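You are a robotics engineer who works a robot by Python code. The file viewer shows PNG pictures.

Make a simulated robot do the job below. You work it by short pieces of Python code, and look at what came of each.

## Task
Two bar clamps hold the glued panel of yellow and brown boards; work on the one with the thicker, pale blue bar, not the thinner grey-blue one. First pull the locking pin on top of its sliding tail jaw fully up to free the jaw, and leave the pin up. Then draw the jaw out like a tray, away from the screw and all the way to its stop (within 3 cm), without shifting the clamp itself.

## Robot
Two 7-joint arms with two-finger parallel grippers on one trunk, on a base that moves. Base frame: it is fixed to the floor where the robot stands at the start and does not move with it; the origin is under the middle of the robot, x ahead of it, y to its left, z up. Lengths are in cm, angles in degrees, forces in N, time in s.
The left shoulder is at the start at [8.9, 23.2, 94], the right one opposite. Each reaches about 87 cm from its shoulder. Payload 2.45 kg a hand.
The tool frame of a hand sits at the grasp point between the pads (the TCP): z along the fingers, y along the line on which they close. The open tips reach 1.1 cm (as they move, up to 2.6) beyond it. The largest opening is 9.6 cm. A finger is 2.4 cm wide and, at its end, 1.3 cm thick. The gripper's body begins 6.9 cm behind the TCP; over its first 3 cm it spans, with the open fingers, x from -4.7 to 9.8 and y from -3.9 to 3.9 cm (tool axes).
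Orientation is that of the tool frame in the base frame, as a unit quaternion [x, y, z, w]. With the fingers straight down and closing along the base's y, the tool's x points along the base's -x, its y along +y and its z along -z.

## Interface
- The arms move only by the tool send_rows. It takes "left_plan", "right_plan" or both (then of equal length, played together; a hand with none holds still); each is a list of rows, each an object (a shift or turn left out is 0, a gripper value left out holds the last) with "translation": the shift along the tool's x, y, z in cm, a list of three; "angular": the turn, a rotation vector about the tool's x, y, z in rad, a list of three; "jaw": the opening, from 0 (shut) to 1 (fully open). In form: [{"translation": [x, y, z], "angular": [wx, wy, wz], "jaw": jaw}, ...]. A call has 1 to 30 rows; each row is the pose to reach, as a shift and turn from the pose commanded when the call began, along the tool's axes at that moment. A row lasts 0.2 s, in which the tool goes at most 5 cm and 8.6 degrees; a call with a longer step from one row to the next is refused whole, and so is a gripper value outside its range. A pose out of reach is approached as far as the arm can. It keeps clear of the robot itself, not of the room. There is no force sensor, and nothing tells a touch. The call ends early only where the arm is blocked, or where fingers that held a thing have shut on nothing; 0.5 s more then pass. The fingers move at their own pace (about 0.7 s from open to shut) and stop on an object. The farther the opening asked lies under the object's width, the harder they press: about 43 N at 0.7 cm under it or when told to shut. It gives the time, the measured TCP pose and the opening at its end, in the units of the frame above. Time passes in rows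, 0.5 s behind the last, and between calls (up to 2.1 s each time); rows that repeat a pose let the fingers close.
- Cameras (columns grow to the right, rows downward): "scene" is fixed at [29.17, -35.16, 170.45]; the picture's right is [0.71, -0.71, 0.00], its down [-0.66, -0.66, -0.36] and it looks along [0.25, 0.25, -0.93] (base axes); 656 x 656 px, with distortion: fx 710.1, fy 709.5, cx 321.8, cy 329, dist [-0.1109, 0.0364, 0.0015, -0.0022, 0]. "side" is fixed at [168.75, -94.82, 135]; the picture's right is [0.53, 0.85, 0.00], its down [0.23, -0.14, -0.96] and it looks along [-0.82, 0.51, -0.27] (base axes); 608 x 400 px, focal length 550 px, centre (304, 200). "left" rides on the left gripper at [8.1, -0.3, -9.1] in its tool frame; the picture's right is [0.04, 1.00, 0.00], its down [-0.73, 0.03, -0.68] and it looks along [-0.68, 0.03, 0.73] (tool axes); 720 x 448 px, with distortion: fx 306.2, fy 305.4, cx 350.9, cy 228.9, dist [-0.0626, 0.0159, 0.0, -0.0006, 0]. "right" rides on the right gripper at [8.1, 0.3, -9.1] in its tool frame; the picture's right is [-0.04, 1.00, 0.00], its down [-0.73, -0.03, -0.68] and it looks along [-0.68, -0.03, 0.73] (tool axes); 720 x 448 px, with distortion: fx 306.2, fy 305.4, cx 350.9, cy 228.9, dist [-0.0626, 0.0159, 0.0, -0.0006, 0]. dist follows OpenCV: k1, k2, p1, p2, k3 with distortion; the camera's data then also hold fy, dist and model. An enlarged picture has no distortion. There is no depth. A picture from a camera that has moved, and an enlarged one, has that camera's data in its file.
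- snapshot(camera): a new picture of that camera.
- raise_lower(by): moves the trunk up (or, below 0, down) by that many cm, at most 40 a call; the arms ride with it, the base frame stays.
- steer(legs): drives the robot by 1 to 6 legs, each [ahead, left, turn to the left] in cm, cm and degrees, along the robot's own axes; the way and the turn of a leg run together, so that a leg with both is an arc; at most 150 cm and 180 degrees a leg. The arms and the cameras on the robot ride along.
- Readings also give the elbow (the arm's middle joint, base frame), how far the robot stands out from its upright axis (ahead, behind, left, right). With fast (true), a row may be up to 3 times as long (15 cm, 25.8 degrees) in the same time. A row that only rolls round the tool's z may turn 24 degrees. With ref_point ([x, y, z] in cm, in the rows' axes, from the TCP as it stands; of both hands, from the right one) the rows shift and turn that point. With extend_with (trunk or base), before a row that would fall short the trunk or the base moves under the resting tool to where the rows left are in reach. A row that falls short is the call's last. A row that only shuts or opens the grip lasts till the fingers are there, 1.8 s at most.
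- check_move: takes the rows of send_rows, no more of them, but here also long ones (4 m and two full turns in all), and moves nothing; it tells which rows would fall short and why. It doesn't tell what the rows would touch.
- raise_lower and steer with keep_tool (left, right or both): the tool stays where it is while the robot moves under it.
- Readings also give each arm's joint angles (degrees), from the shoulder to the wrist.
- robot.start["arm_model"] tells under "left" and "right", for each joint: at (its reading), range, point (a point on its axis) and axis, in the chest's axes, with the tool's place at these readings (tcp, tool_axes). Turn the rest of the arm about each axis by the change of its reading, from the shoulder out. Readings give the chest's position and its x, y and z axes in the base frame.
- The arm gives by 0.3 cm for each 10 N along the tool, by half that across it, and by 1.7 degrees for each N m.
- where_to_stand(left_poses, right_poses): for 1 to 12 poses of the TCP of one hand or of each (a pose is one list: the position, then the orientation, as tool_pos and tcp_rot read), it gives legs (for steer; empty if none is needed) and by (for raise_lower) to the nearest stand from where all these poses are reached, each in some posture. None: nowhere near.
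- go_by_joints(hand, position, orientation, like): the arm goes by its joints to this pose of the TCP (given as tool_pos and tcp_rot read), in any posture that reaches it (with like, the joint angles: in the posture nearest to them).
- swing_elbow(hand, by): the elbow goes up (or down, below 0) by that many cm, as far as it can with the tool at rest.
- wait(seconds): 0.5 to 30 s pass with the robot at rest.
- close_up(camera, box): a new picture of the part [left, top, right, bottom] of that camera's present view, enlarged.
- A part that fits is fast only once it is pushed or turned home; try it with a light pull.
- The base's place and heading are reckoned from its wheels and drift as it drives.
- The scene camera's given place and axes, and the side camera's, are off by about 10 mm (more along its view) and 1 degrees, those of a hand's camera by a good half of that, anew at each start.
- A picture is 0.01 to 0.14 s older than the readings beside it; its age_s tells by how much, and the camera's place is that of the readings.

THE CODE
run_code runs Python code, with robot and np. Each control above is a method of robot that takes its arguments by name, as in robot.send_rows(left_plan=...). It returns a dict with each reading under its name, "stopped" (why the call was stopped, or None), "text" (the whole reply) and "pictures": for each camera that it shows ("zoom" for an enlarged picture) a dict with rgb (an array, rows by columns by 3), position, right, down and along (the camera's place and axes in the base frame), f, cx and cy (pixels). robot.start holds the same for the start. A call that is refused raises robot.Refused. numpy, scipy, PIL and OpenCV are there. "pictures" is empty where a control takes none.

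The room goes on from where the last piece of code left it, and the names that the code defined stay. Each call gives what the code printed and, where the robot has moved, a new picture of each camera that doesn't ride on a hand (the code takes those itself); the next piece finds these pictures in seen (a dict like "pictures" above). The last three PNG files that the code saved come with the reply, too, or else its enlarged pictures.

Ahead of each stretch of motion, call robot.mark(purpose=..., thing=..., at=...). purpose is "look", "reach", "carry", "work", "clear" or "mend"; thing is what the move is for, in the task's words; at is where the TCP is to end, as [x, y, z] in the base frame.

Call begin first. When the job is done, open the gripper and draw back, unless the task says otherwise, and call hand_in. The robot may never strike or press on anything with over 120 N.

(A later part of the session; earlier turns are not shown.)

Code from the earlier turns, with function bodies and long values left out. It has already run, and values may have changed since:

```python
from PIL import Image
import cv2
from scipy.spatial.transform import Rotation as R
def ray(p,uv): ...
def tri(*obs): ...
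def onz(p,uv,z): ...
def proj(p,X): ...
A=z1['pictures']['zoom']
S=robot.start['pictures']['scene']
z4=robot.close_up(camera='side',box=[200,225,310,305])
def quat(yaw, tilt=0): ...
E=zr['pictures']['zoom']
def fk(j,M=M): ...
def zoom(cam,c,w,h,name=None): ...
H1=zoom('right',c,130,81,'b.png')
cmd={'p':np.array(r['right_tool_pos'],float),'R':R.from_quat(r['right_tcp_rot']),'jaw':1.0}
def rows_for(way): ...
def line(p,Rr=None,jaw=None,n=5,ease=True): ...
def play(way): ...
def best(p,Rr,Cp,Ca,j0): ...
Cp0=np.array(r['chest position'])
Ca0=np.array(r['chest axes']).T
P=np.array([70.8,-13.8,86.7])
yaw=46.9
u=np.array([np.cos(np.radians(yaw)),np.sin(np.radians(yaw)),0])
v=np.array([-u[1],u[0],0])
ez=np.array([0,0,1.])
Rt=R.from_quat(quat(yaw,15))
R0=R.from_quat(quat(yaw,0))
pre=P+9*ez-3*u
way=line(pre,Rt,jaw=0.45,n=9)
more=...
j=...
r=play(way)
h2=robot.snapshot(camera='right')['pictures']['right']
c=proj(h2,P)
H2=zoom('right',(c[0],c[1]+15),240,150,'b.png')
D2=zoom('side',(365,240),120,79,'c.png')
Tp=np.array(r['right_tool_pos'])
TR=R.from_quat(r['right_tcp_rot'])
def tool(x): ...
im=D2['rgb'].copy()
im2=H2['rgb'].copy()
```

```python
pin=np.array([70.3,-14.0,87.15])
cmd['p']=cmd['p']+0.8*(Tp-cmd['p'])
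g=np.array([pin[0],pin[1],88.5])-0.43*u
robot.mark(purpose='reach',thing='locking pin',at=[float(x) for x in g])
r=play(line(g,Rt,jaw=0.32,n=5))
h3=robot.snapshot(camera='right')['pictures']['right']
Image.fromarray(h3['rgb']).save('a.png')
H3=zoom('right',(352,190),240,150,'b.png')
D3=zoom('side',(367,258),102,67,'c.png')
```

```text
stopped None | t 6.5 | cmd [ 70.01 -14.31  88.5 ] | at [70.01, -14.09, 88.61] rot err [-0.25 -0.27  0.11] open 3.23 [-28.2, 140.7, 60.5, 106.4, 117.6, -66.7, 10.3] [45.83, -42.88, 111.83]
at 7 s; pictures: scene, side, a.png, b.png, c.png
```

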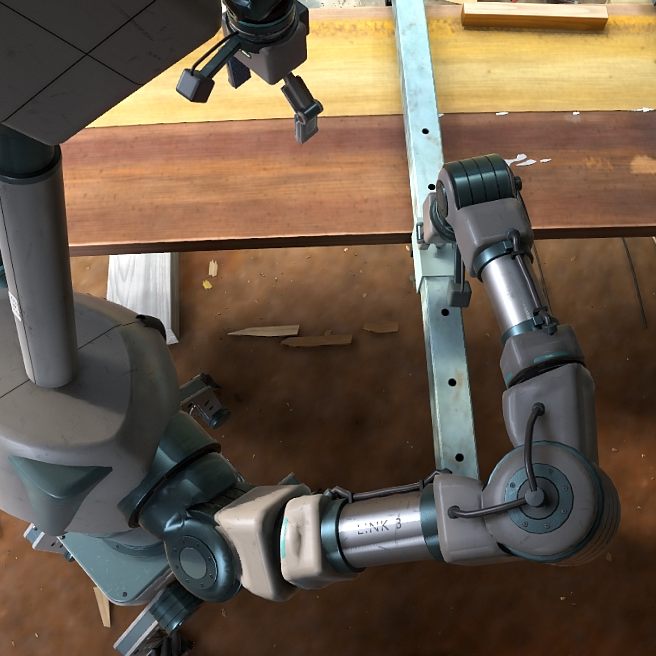

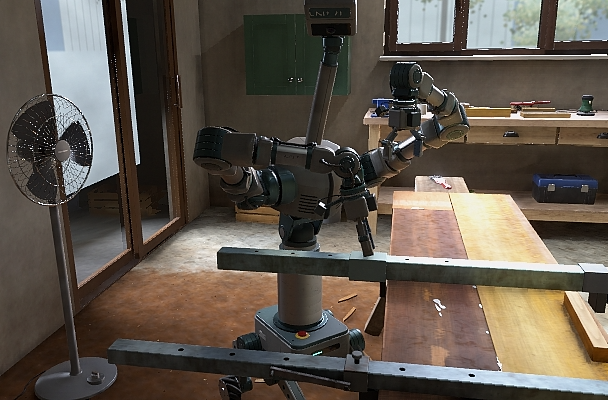

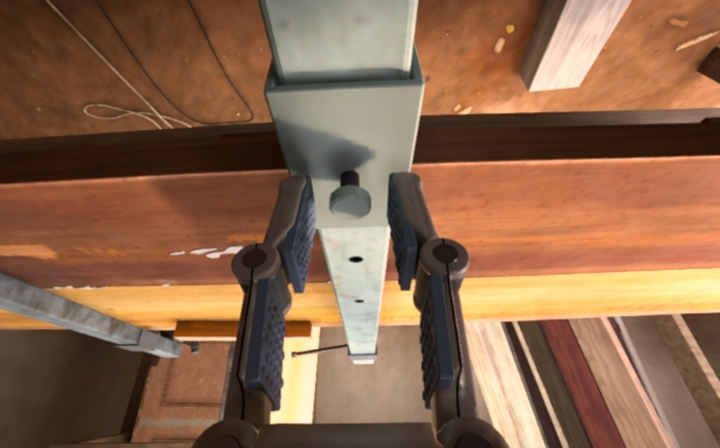

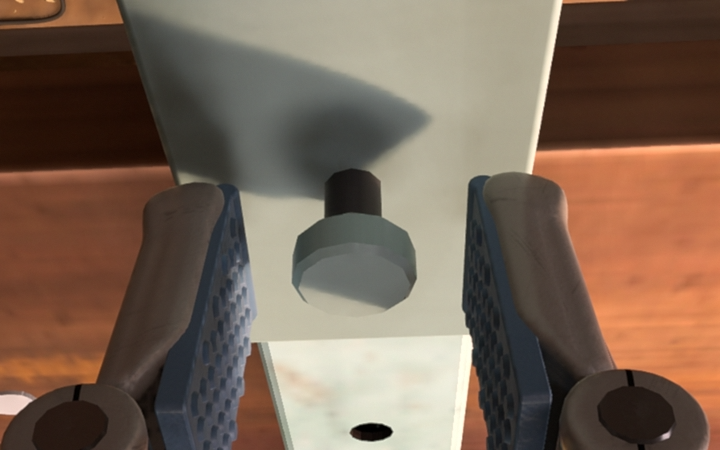

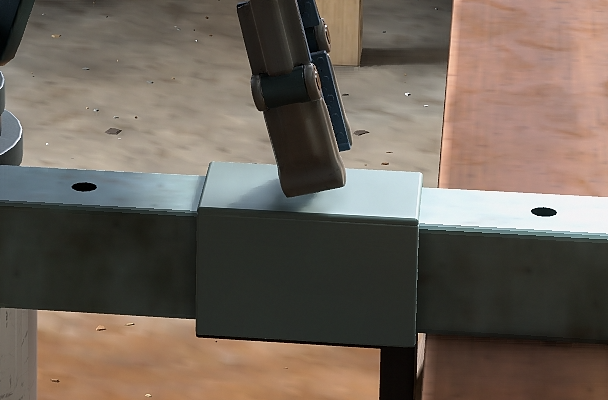

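```python
print('pin',tri((H2,(371,184)),(H3,(355,280))),tri((D2,(321,247)),(H3,(355,280))))
g2=cmd['p']-0.25*ez-0.05*v
robot.mark(purpose='reach',thing='locking pin',at=[float(x) for x in g2])
r=play([(g2,Rt,0.24),(g2,Rt,0.0)])
rg=r
H4=zoom('right',(352,170),240,150,'a.png')
D4=zoom('side',(367,258),102,67)
if 1.3<r['right_opening']<2.2:
    up=g2+1.3*ez
    robot.mark(purpose='work',thing='locking pin',at=[float(x) for x in up])
    r=play(line(up,n=4))
H5=zoom('right',(352,170),240,150,'b.png')
D5=zoom('side',(367,258),102,67)
Image.fromarray(np.vstack([D4['rgb'],D5['rgb']])).save('c.png')
```

```text
pin (array([ 69.91, -14.27,  87.76]), [0.1, 0.1]) (array([ 70.04, -14.09,  87.39]), [0.19, 0.19])
stopped None | t 7.2 | cmd [ 70.04 -14.35  88.25] | at [70.03, -14.12, 88.47] rot err [-0.19 -0.38  0.21] open 1.78 [-28.4, 140.8, 60.4, 106.4, 117.5, -66.5, 10.3] [46.24, -42.7, 111.82]
stopped None | t 8.3 | cmd [ 70.04 -14.35  89.55] | at [70.1, -14.11, 89.7] rot err [-0.13 -0.23  0.2 ] open 1.78 [-27.6, 140.9, 61.0, 105.5, 118.7, -67.8, 9.7] [45.47, -42.99, 112.18]
at 8 s; pictures: scene, side, a.png, b.png, c.png
```

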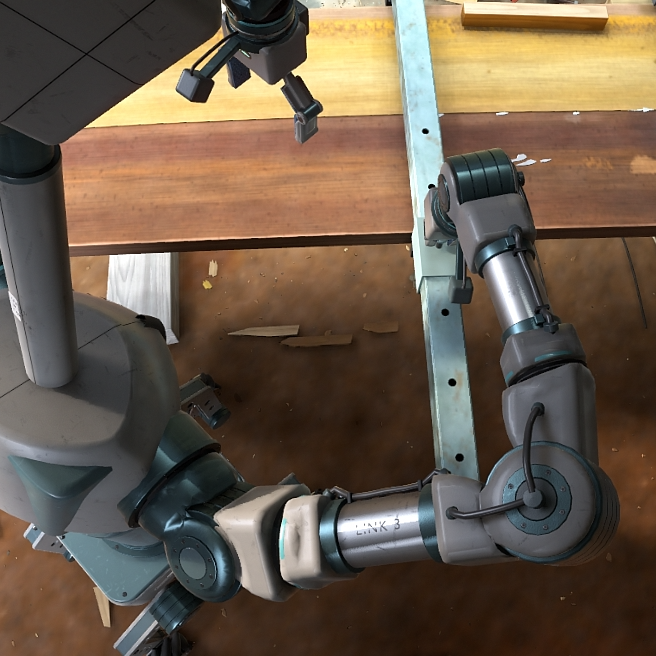

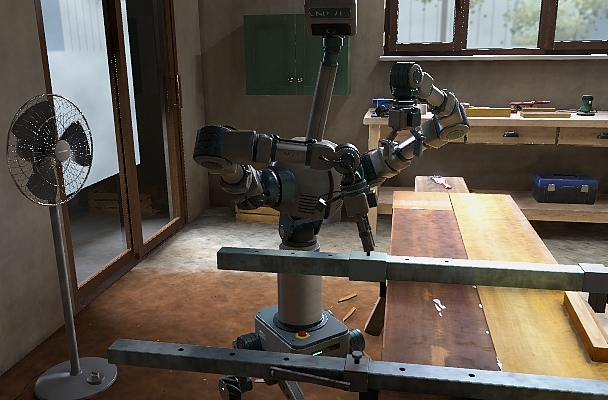

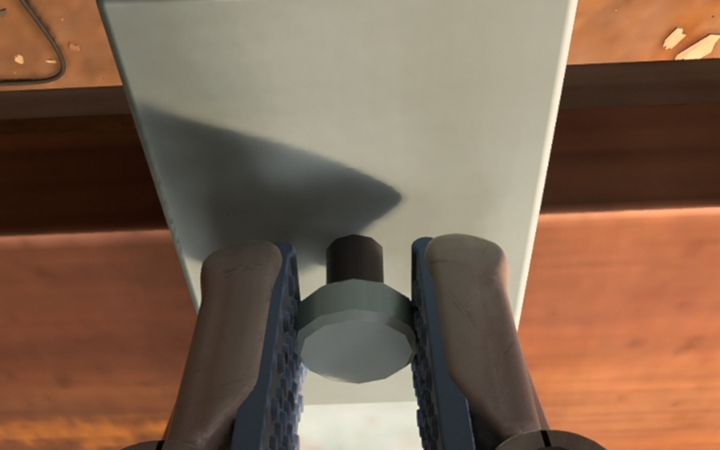

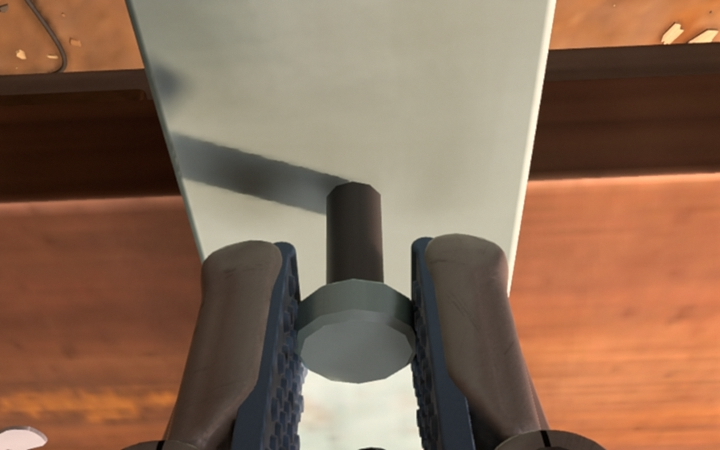

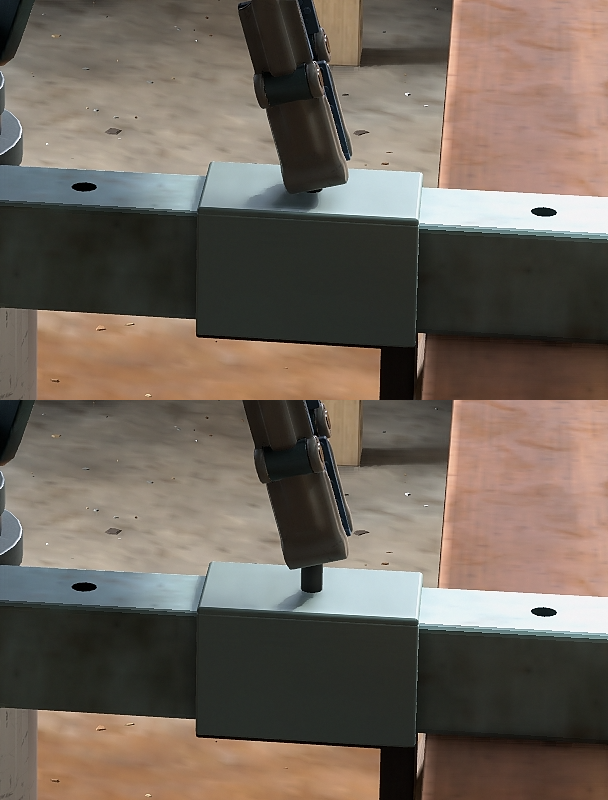

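```python
def shift(a,b,box,m=90):
    x0,y0,x1,y1=box
    ga=cv2.cvtColor(a['rgb'],cv2.COLOR_RGB2GRAY).astype(np.float32);gb=cv2.cvtColor(b['rgb'],cv2.COLOR_RGB2GRAY).astype(np.float32)
    X0,Y0=max(0,x0-m),max(0,y0-m)
    s=cv2.matchTemplate(gb[Y0:y1+m,X0:x1+m],ga[y0:y1,x0:x1],cv2.TM_CCOEFF_NORMED)
    _,q,_,l=cv2.minMaxLoc(s);return l[0]+X0-x0,l[1]+Y0-y0,round(q,2)
up=cmd['p']+1.0*ez
robot.mark(purpose='work',thing='locking pin',at=[float(x) for x in up])
r=play(line(up,n=3))
H6=zoom('right',(352,170),240,150,'b.png')
D6=zoom('side',(367,258),102,67,'c.png')
print('bar',shift(D4,D6,(50,170,120,220)),'head in hand',shift(H4,H6,(310,270,400,330)))
```

```text
stopped None | t 9.3 | cmd [ 70.04 -14.35  90.55] | at [70.07, -14.2, 90.62] rot err [-0.13 -0.23  0.2 ] open 1.78 [-26.8, 141.1, 61.5, 104.6, 119.8, -69.0, 9.1] [45.83, -42.73, 112.7]
bar (0, 0, 1.0) head in hand (0, 0, 0.99)
at 9 s; pictures: scene, side, b.png, c.png
```

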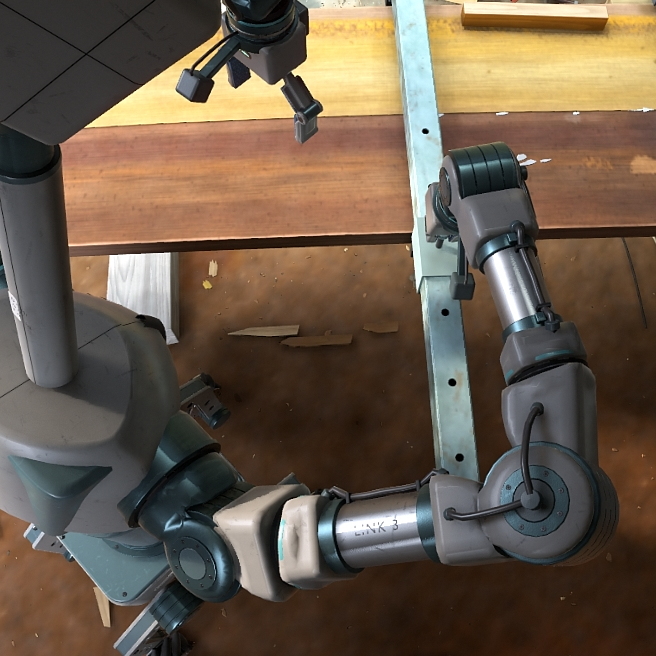

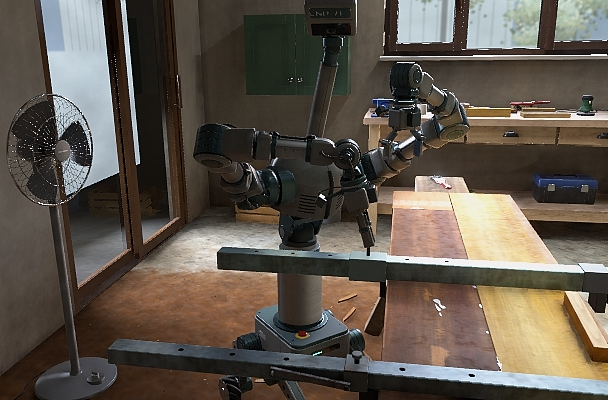

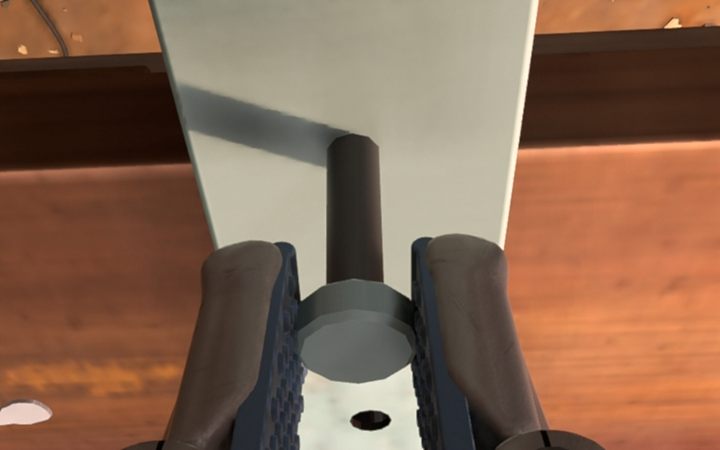

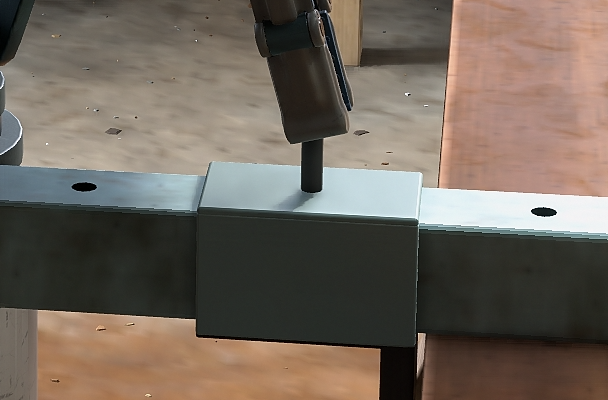

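```python
up=cmd['p']+1.0*ez
robot.mark(purpose='work',thing='locking pin',at=[float(x) for x in up])
r=play(line(up,n=3))
H7=zoom('right',(352,170),240,150,'b.png')
D7=zoom('side',(367,258),102,67,'c.png')
print('bar',shift(D4,D7,(50,170,120,220)),'head in hand',shift(H4,H7,(310,270,400,330)),'finger',shift(D6,D7,(285,95,345,146)),shift(D6,D5,(285,95,345,146)))
```

```text
stopped None | t 10.0 | cmd [ 70.04 -14.35  91.55] | at [69.92, -14.22, 90.73] rot err [-0.28  0.09  0.12] open 1.78 [-26.3, 141.2, 61.5, 104.6, 120.1, -69.4, 9.2] [45.38, -42.53, 112.49]
bar (0, 0, 1.0) head in hand (0, 0, 0.99) finger (0, -3, 0.99) (0, 26, 0.95)
at 10 s; pictures: scene, side, b.png, c.png
```

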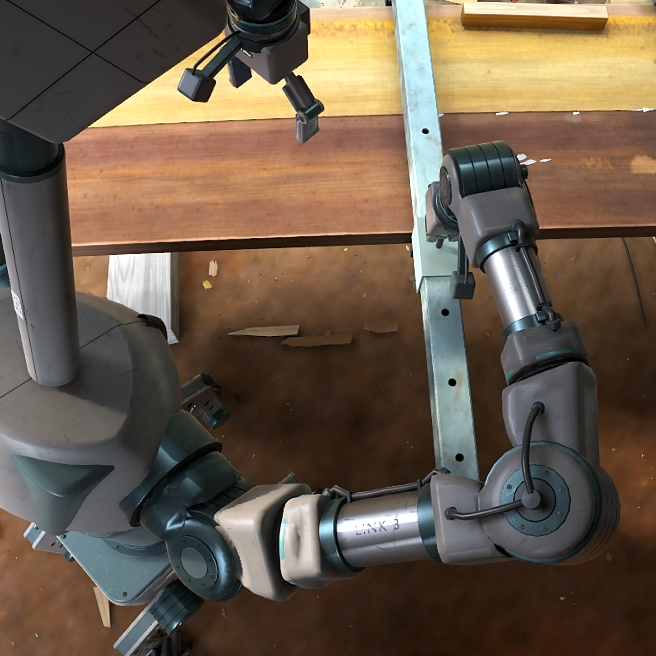

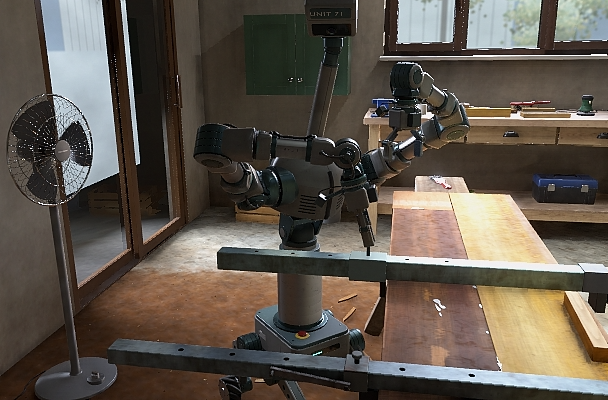

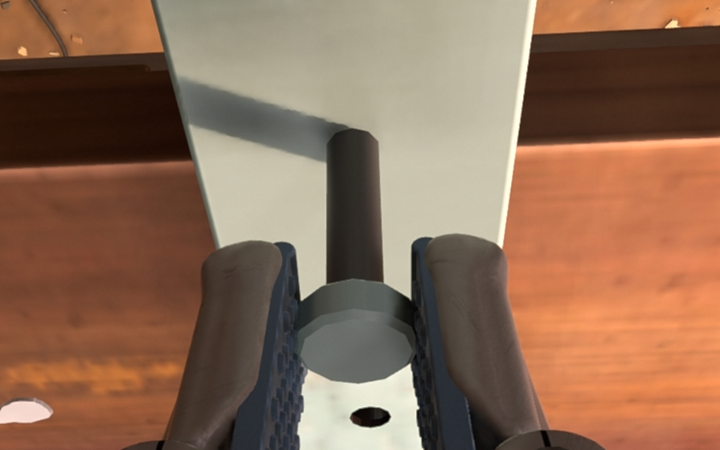

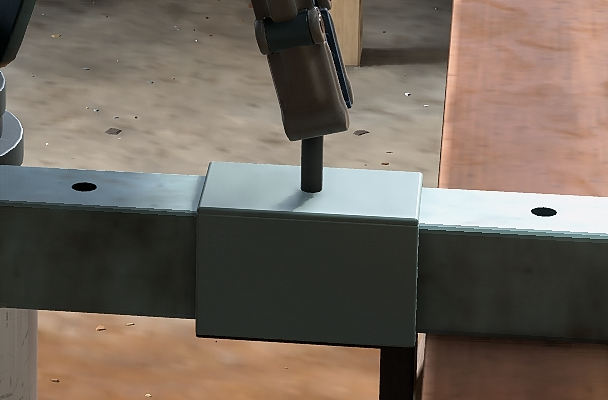

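```python
for nm,pic,pts in (('h2',h2,[(349.7,44.5),(356.5,198.5),(359.5,248),(362.5,320)]),('h3',h3,[(344.5,88),(356,259),(359.5,301),(363,354)])):
    Q=np.array([onz(pic,p,z) for p,z in zip(pts,(85.4,85,85,85))]);d=Q[1:]-Q[0];print(nm,Q,np.degrees(np.arctan2(d[:,1],d[:,0])))
rel=cmd['p']-0.7*ez
robot.mark(purpose='clear',thing='locking pin',at=[float(x) for x in rel])
r=play([(rel,Rt,None),(rel,Rt,0.85)])
H8=zoom('right',(352,170),240,150,'b.png')
D8=zoom('side',(367,258),102,67,'c.png')
gj=np.array([cmd['p'][0],cmd['p'][1],84.6])-0.6*u
print(robot.check_move(right_plan=rows_for([(gj-d*u,Rt,None) for d in (0,5,10,15,20,25,30,35)]+[(gj-33*u+ez*h,Rt,None) for h in (5,10,15)]))['text'])
```

```text
h2 [[ 6.716e+01 -1.733e+01  8.540e+01]
 [ 7.669e+01 -7.100e+00  8.500e+01]
 [ 8.308e+01 -9.000e-02  8.500e+01]
 [ 1.039e+02  2.237e+01  8.500e+01]] [47.02886037 47.27956933 47.21756691]
h3 [[ 67.21 -17.04  85.4 ]
 [ 76.86  -6.65  85.  ]
 [ 83.35   0.44  85.  ]
 [104.23  23.04  85.  ]] [47.11475158 47.28244282 47.27280305]
stopped None | t 11.1 | cmd [ 70.04 -14.35  90.85] | at [69.87, -14.15, 90.94] rot err [ 0.09 -0.24 -0.09] open 8.11 [-26.4, 141.2, 61.4, 104.6, 119.9, -69.2, 9.1] [45.2, -42.75, 112.6]
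right hand would fall short: row 11 (row 11: joint 6 at its end (1 is at the shoulder); short by 2.2 cm and 0.0 degrees; another posture of the arm reaches the last pose; with extend_with the robot looks for a place from which the rows are in reach)
at 11 s; pictures: scene, side, b.png, c.png
```

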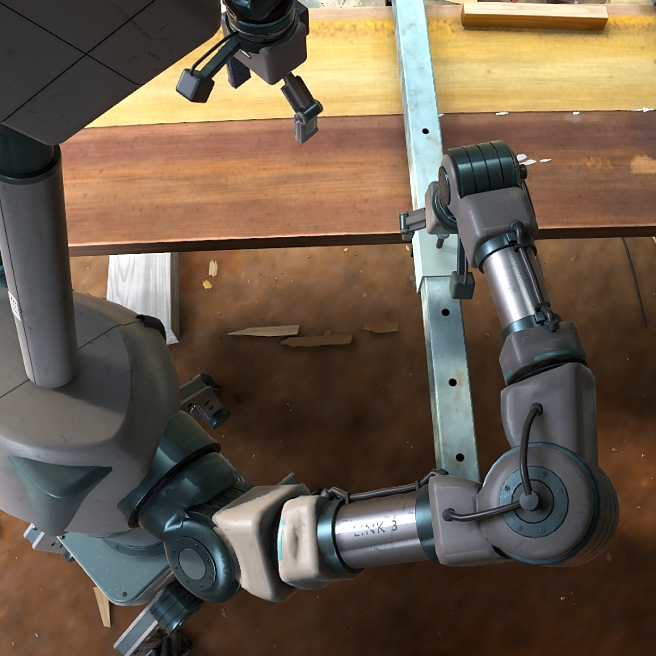

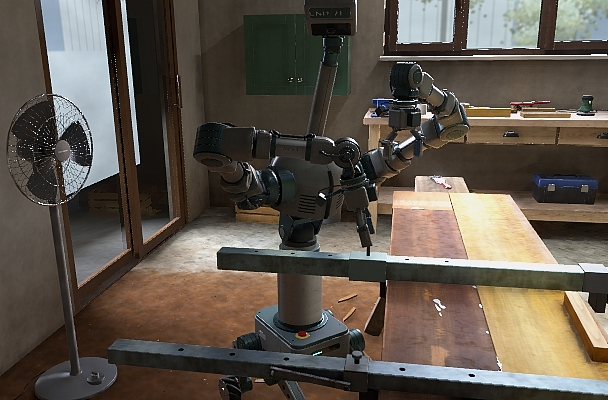

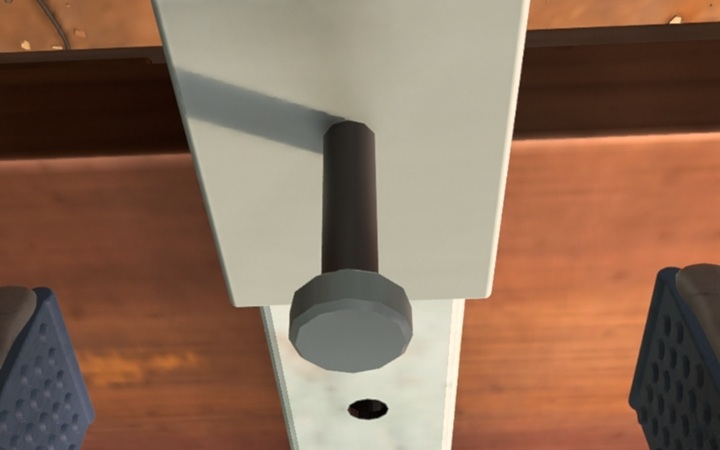

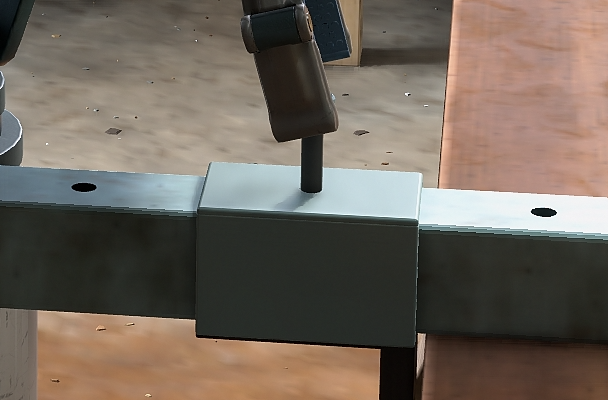

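```python
yaw=47.2;u=np.array([np.cos(np.radians(yaw)),np.sin(np.radians(yaw)),0]);v=np.array([-u[1],u[0],0])
Rt=R.from_quat(quat(yaw,15))
S8=robot.close_up(camera='scene',box=[380,20,500,140])['pictures']['zoom']
De8=robot.close_up(camera='side',box=[200,225,310,305])['pictures']['zoom']
print('bar end',shift(z4['pictures']['zoom'],De8,(100,100,330,230),m=20))
gj=gj-0.06*v
robot.mark(purpose='reach',thing='sliding tail jaw',at=[float(x) for x in gj])
w=line(gj,Rt,jaw=0.76,n=4)
r=play(w+[(gj,Rt,0.0)])
rj=r
h9=robot.snapshot(camera='right')['pictures']['right'];Image.fromarray(h9['rgb']).save('a.png')
D9=zoom('side',(367,258),102,67,'c.png')
D9w=zoom('side',(310,240),220,145,'b.png')
print('bar',shift(D4,D9,(50,170,120,220)))
```

```text
bar end (0, 0, 0.91)
stopped None | t 13.2 | cmd [ 69.68 -14.83  84.6 ] | at [69.6, -14.73, 84.64] rot err [-0.24 -0.27 -0.11] open 5.47 [-30.1, 139.7, 57.2, 109.8, 114.2, -61.9, 11.2] [46.49, -43.65, 110.83]
bar (0, 0, 0.96)
at 13 s; pictures: scene, side, a.png, c.png, b.png
```

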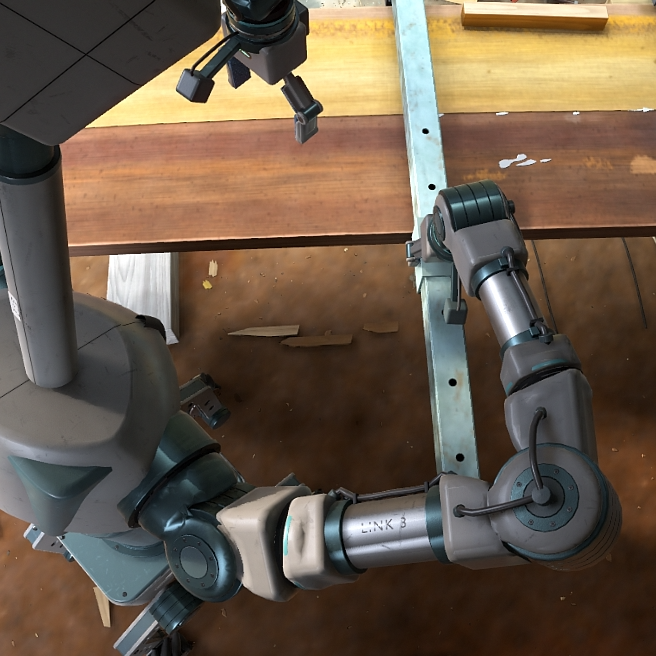

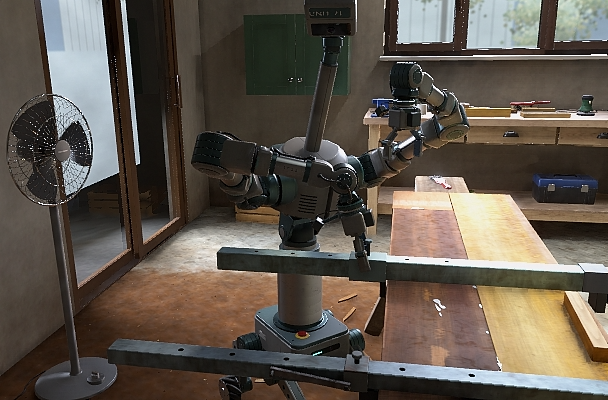

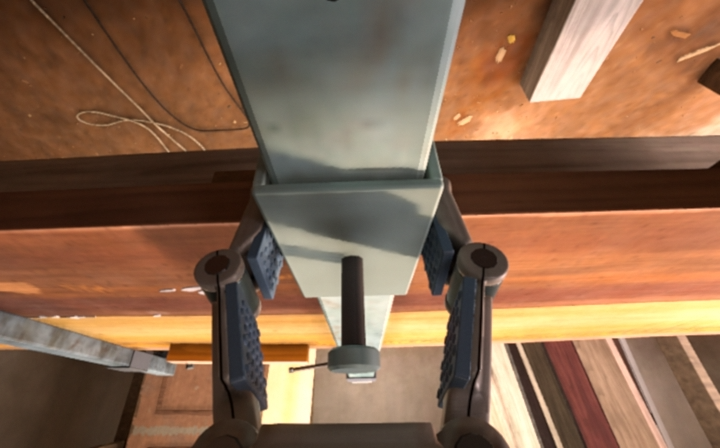

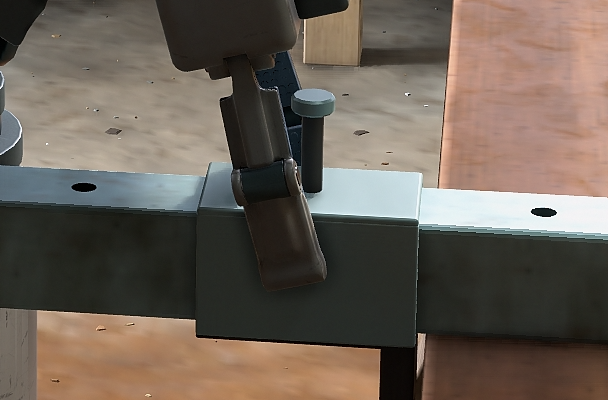

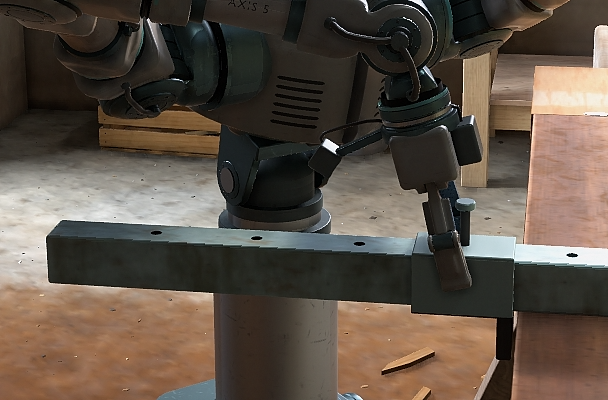

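```python
p0=cmd['p'].copy();m0=np.array(rj['right_tool_pos'])
def report(r):
    global hh
    d=np.array(r['right_tool_pos'])-m0
    hh=robot.snapshot(camera='right')['pictures']['right']
    De=robot.close_up(camera='side',box=[200,225,310,305])['pictures']['zoom']
    Sx=robot.close_up(camera='scene',box=[380,20,500,140])['pictures']['zoom']
    sl=shift(h9,hh,(325,335,382,372),m=60)
    lag=(p0-cmd['p'])@u+d@u
    print('drawn',round(-d@u,2),'lag',round(lag,2),'side',round(d@v,2),'up',round(d[2],2),'pin in hand',sl,'bar end',shift(De8,De,(100,100,200,230),m=30),'bar scene',shift(S8,Sx,(60,480,380,650),m=30))
    return lag,sl
tgt=p0-10*u
robot.mark(purpose='work',thing='sliding tail jaw',at=[float(x) for x in tgt])
w=[(p,Rr,0.535) for p,Rr,_ in line(tgt,n=8)]
r=play(w);report(r)
Image.fromarray(hh['rgb']).save('a.png')
Dw=zoom('side',(310,240),220,145,'b.png')
```

```text
stopped None | t 15.2 | cmd [ 62.88 -22.16  84.6 ] | at [62.81, -22.07, 84.69] rot err [-0.32 -0.43 -0.25] open 5.5 [-22.4, 122.3, 53.6, 124.3, 110.5, -67.1, 10.4] [39.52, -51.24, 107.89]
drawn 10.0 lag 0.0 side -0.01 up 0.05 pin in hand (0, 0, 0.97) bar end (0, 0, 1.0) bar scene (0, 0, 1.0)
at 15 s; pictures: scene, side, a.png, b.png
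```

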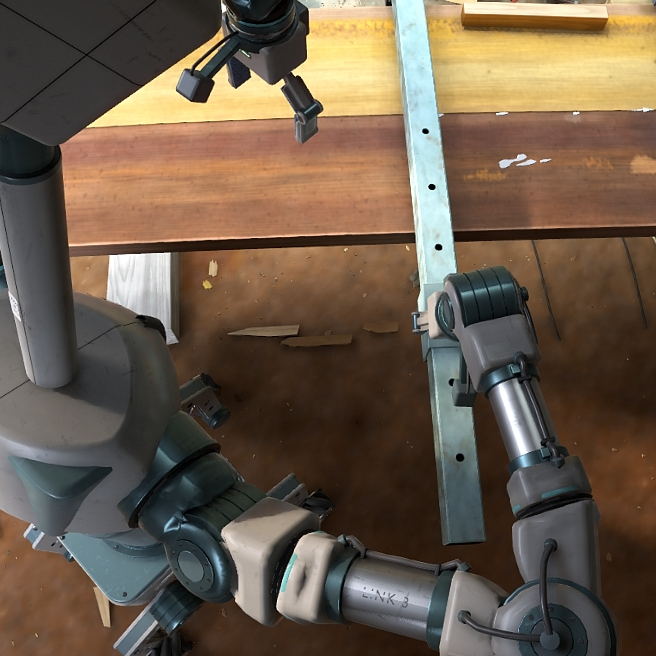

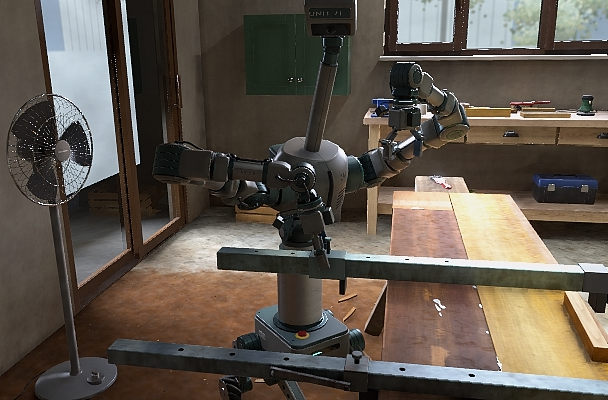

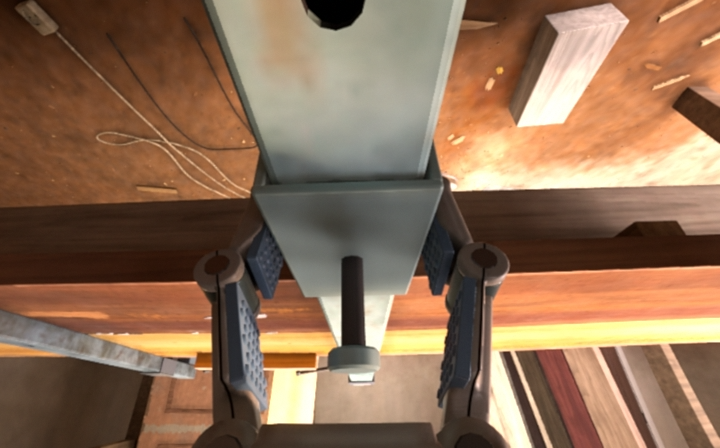

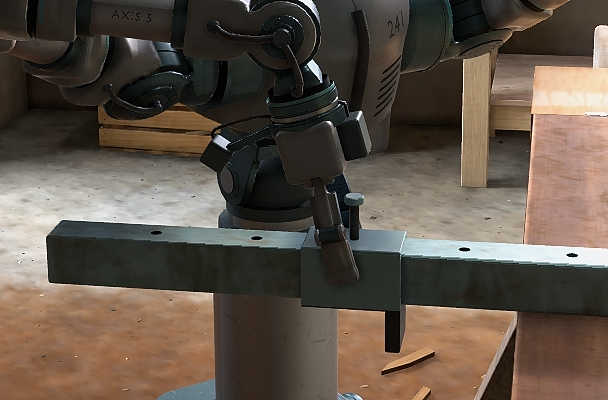

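```python
robot.mark(purpose='work',thing='sliding tail jaw',at=[float(x) for x in p0-31*u])
for d in (13,16,19,22,25,28,31):
    tgt=p0-d*u
    robot.mark(purpose='work',thing='sliding tail jaw',at=[float(x) for x in tgt])
    r=play(line(tgt,n=3,ease=False));lag,sl=report(r)
    if r['stopped'] or lag>0.3 or abs(sl[1])>1 or sl[2]<0.9 or r['right_elbow'][2]<94: break
Image.fromarray(hh['rgb']).save('a.png')
Dw=zoom('side',(310,240),220,145,'b.png')
```

```text
stopped None | t 16.3 | cmd [ 60.84 -24.37  84.6 ] | at [60.82, -24.09, 84.65] rot err [-0.32 -0.43 -0.25] open 5.5 [-19.5, 116.7, 52.3, 127.7, 109.8, -69.9, 9.2] [36.46, -52.94, 106.32]
drawn 12.83 lag 0.17 side 0.08 up 0.01 pin in hand (0, 0, 0.91) bar end (0, 0, 1.0) bar scene (0, 0, 1.0)
stopped None | t 17.3 | cmd [ 58.81 -26.57  84.6 ] | at [58.9, -26.4, 84.65] rot err [-0.32 -0.43 -0.25] open 5.5 [-16.3, 110.4, 51.0, 130.7, 109.1, -73.7, 7.6] [34.38, -54.53, 104.51]
drawn 15.83 lag 0.17 side -0.08 up 0.01 pin in hand (0, 0, 0.88) bar end (0, 0, 1.0) bar scene (0, 0, 1.0)
at 17 s; pictures: scene, side, a.png, b.png
```

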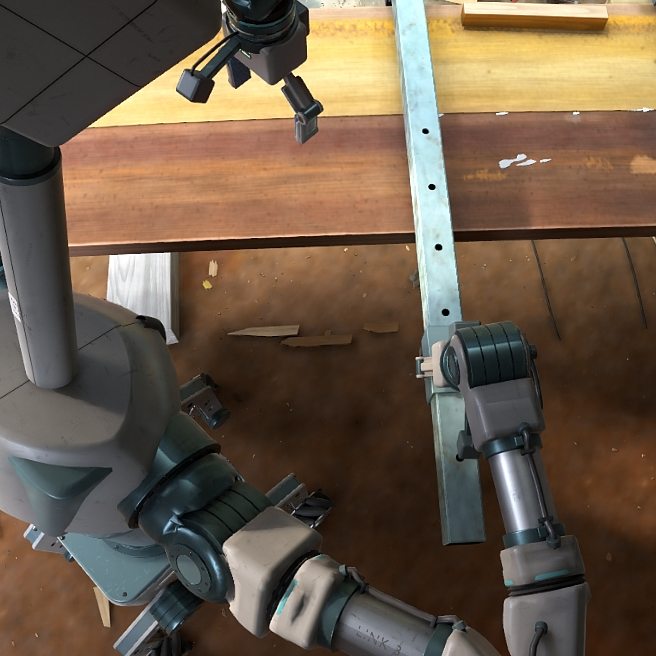

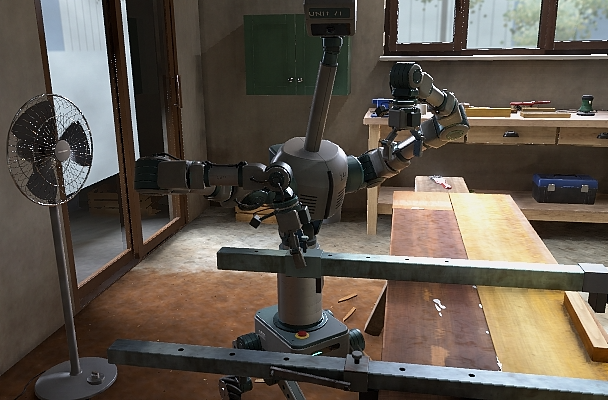

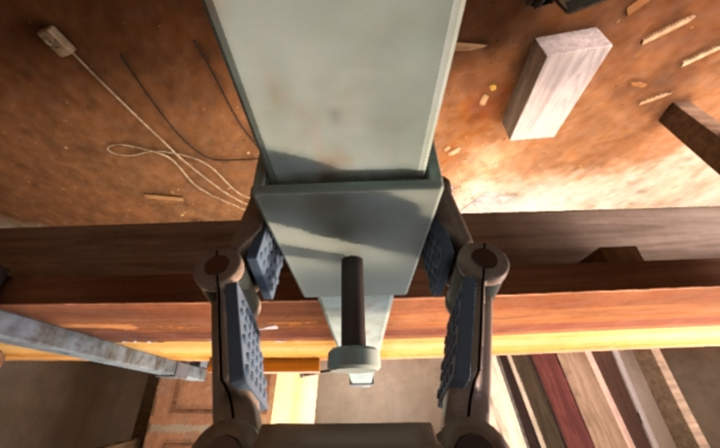

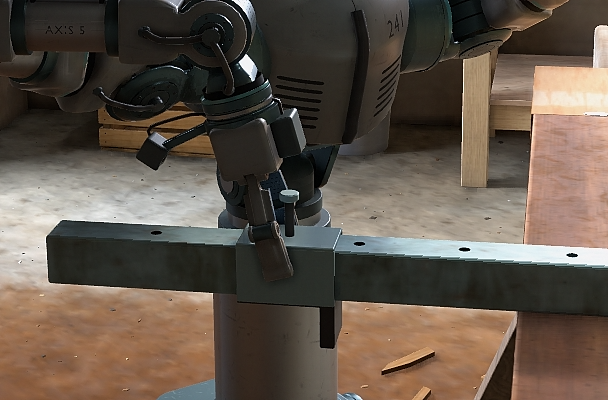

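```python
for d in (19,22,25,28,31):
    tgt=p0-d*u
    robot.mark(purpose='work',thing='sliding tail jaw',at=[float(x) for x in tgt])
    r=play(line(tgt,n=3,ease=False));lag,sl=report(r)
    if r['stopped'] or lag>0.45 or abs(sl[1])>1 or abs(sl[0])>2 or r['right_elbow'][2]<92: break
Image.fromarray(hh['rgb']).save('a.png')
Dw=zoom('side',(310,240),220,145,'b.png')
```

```text
stopped None | t 18.3 | cmd [ 56.77 -28.77  84.6 ] | at [56.85, -28.54, 84.68] rot err [-0.32 -0.43 -0.25] open 5.5 [-13.1, 103.8, 50.2, 133.2, 108.4, -78.6, 5.9] [31.59, -56.03, 101.65]
drawn 18.8 lag 0.2 side -0.03 up 0.04 pin in hand (0, 0, 0.86) bar end (0, 0, 1.0) bar scene (0, 0, 1.0)
stopped None | t 19.2 | cmd [ 54.73 -30.97  84.6 ] | at [54.68, -30.9, 84.67] rot err [-0.36 -0.32 -0.24] open 5.5 [-9.8, 96.3, 50.2, 135.4, 107.8, -84.9, 3.7] [28.81, -57.0, 98.64]
drawn 22.0 lag -0.0 side -0.04 up 0.03 pin in hand (0, 0, 0.85) bar end (0, 0, 1.0) bar scene (0, 0, 1.0)
stopped None | t 20.2 | cmd [ 52.69 -33.17  84.6 ] | at [52.63, -33.09, 84.68] rot err [-0.26 -0.28 -0.26] open 5.5 [-7.2, 88.9, 51.3, 136.8, 107.4, -91.8, 1.4] [26.52, -57.61, 94.6]
drawn 25.0 lag -0.0 side -0.02 up 0.04 pin in hand (0, 0, 0.83) bar end (0, 0, 1.0) bar scene (0, 0, 1.0)
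stopped None | t 21.1 | cmd [ 50.65 -35.37  84.6 ] | at [50.56, -35.28, 84.69] rot err [-0.26 -0.28 -0.26] open 5.5 [-5.3, 81.7, 53.8, 137.8, 107.3, -99.3, -1.3] [24.73, -57.69, 90.61]
drawn 28.01 lag -0.01 side 0.01 up 0.05 pin in hand (0, 0, 0.81) bar end (0, 0, 1.0) bar scene (0, 0, 1.0)
at 21 s; pictures: scene, side, a.png, b.png
```

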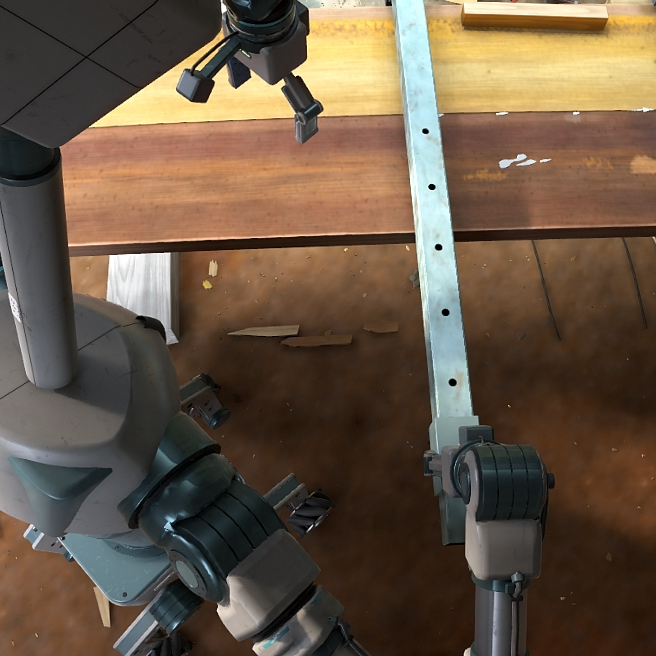

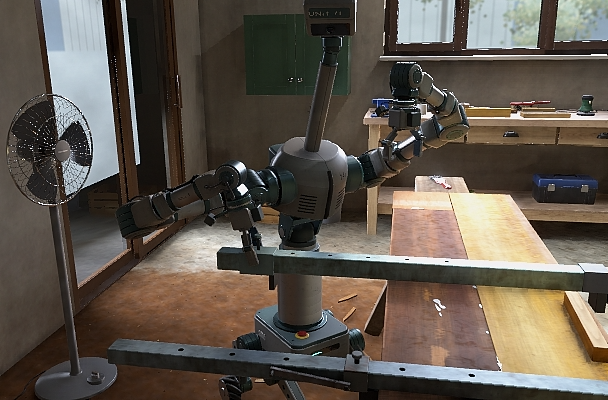

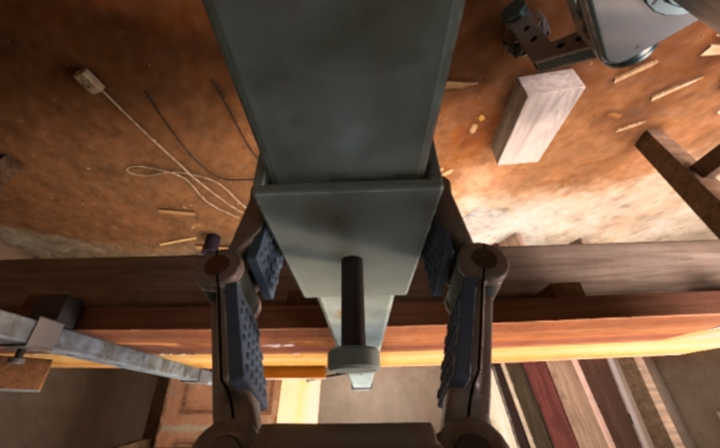

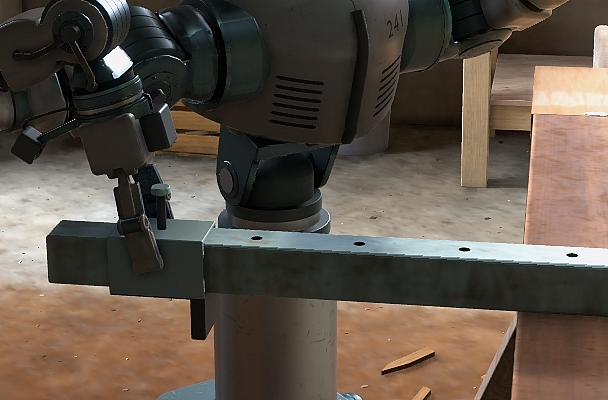

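```python
print(robot.check_move(right_plan=rows_for([(p0-d*u,Rt,None) for d in (30,32,33,34,35,36)]))['text'])
for d in (30.5,33):
    tgt=p0-d*u
    robot.mark(purpose='work',thing='sliding tail jaw',at=[float(x) for x in tgt])
    r=play(line(tgt,n=3,ease=False));lag,sl=report(r)
    if r['stopped'] or lag>0.45 or abs(sl[1])>1 or abs(sl[0])>2: break
Image.fromarray(hh['rgb']).save('a.png')
Dw=zoom('side',(250,255),102,67,'b.png')
```

```text
every row is in reach
stopped None | t 22.2 | cmd [ 48.95 -37.21  84.6 ] | at [49.29, -36.8, 84.68] rot err [-0.38 -0.84 -0.13] open 5.5 [-4.4, 75.9, 56.5, 138.2, 107.3, -104.6, -3.8] [23.23, -57.31, 87.66]
drawn 29.99 lag 0.51 side -0.09 up 0.04 pin in hand (1, 3, 0.82) bar end (-15, -2, 0.98) bar scene (0, 6, 0.83)
at 22 s; pictures: scene, side, a.png, b.png
```

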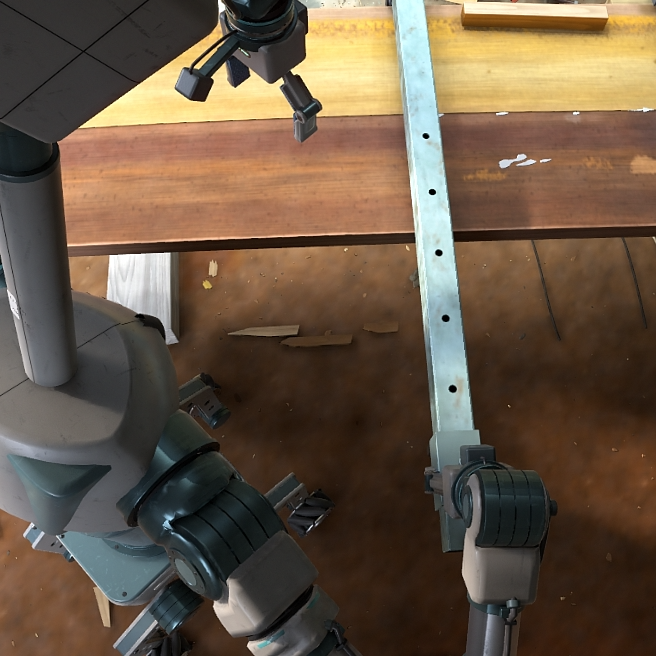

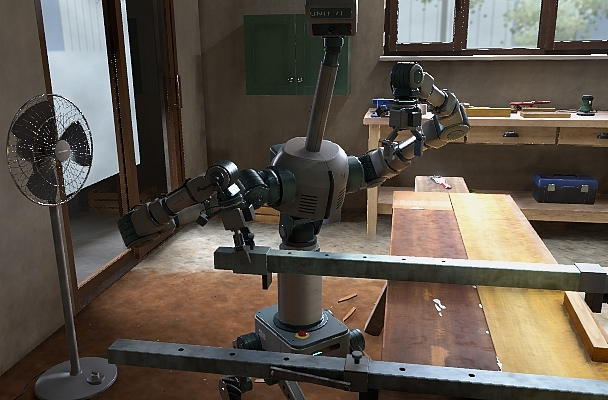

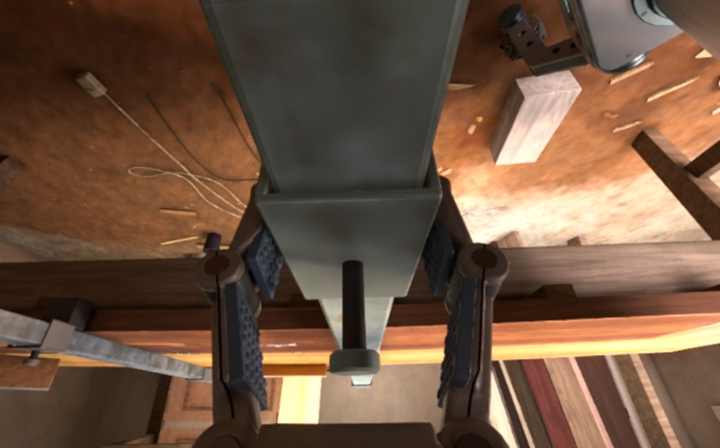

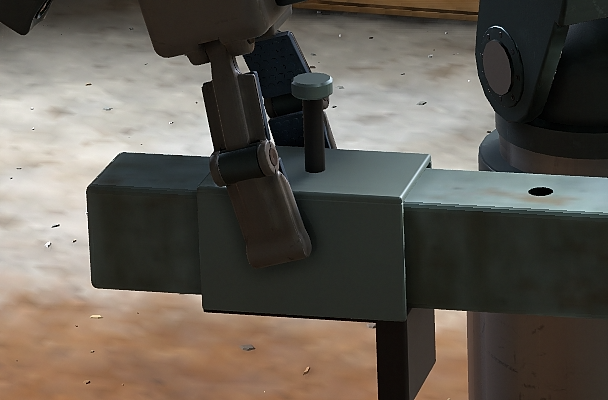

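```python
rel=p0-30.2*u
robot.mark(purpose='clear',thing='sliding tail jaw',at=[float(x) for x in rel])
r=play([(rel,Rt,0.62),(rel,Rt,0.76)]);report(r)
def holes(pic):
    g=cv2.cvtColor(pic['rgb'],cv2.COLOR_RGB2GRAY).astype(float);out=[]
    for x,y in [(426,133),(432,189),(445,315),(452,385)]:
        w=g[y-10:y+11,x-7:x+8];m=np.clip(np.median(w)*0.75-w,0,None);yy,xx=np.mgrid[y-10:y+11,x-7:x+8]
        out.append(onz(pic,((m*xx).sum()/m.sum(),(m*yy).sum()/m.sum()),85.3))
    return np.array(out)
Sn=robot.snapshot(camera='scene')['pictures']['scene']
dd=holes(Sn)-holes(S);print('along',(dd@u).round(2),'across',(dd@v).round(2))
print('panel',shift(S,Sn,(490,145,560,175),m=15))
Dx=zoom('side',(250,255),102,67,'b.png')
Dy=zoom('side',(556,285),102,67,'a.png')
```

```text
stopped None | t 23.0 | cmd [ 49.16 -36.99  84.6 ] | at [49.11, -36.84, 84.56] rot err [-0.18 -0.12 -0.11] open 7.33 [-4.4, 77.0, 56.2, 138.2, 107.3, -104.7, -3.2] [23.69, -57.43, 88.66]
drawn 30.14 lag 0.06 side 0.01 up -0.08 pin in hand (4, 3, 0.79) bar end (-15, -2, 0.98) bar scene (0, 6, 0.83)
along [-0.84 -0.83 -0.84 -0.83] across [ 0.01 -0.    0.03  0.02]
panel (0, 0, 1.0)
at 23 s; pictures: scene, side, b.png, a.png
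```

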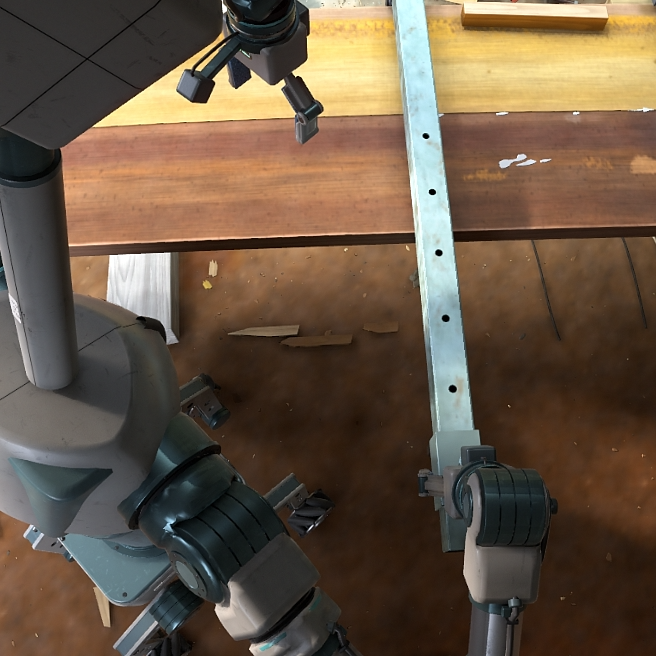

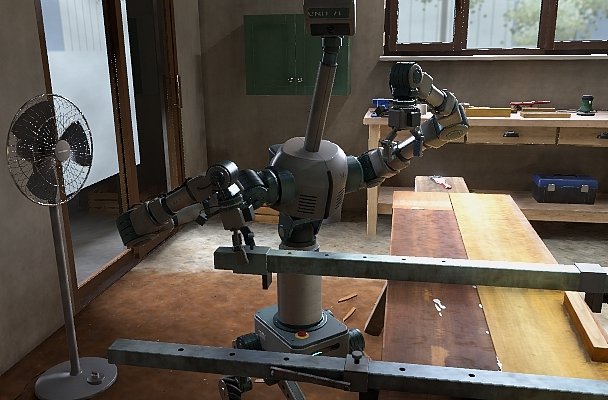

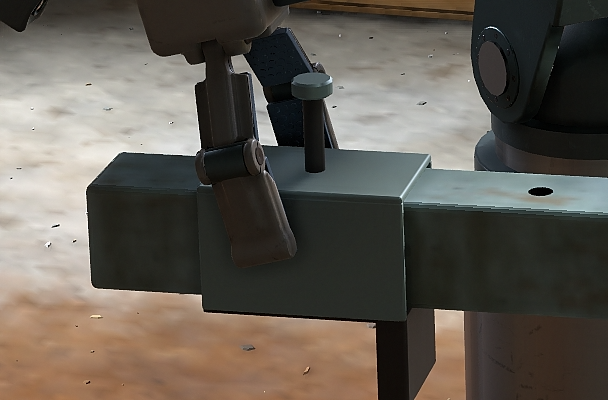

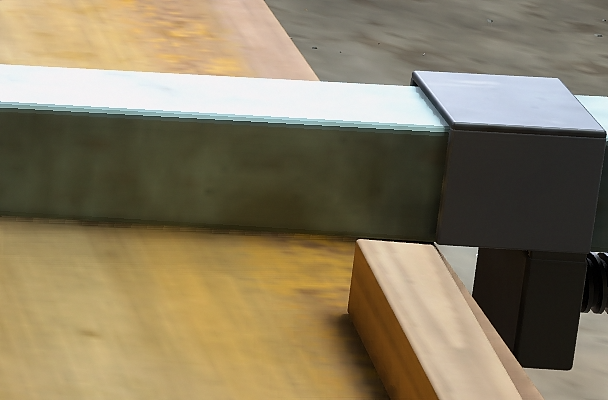

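```python
gb=p0-35.7*u+0.08*v-0.1*ez
w=line(gb,n=4)
chk=robot.check_move(right_plan=rows_for(w))['text'];print(chk)
if 'every row' in chk:
    robot.mark(purpose='mend',thing='bar of the pale blue clamp',at=[float(x) for x in gb])
    r=play(w)
    Dx2=zoom('side',(240,255),102,67,'b.png')
    hx=robot.snapshot(camera='right')['pictures']['right'];Image.fromarray(hx['rgb']).save('a.png')
```

```text
every row is in reach
stopped None | t 24.3 | cmd [ 45.36 -40.97  84.5 ] | at [45.41, -40.89, 84.55] rot err [-0.14 -0.22 -0.12] open 7.33 [-12.2, 67.6, 70.5, 137.9, 108.5, -113.4, -11.0] [19.39, -56.19, 84.49]
at 24 s; pictures: scene, side, b.png, a.png
```

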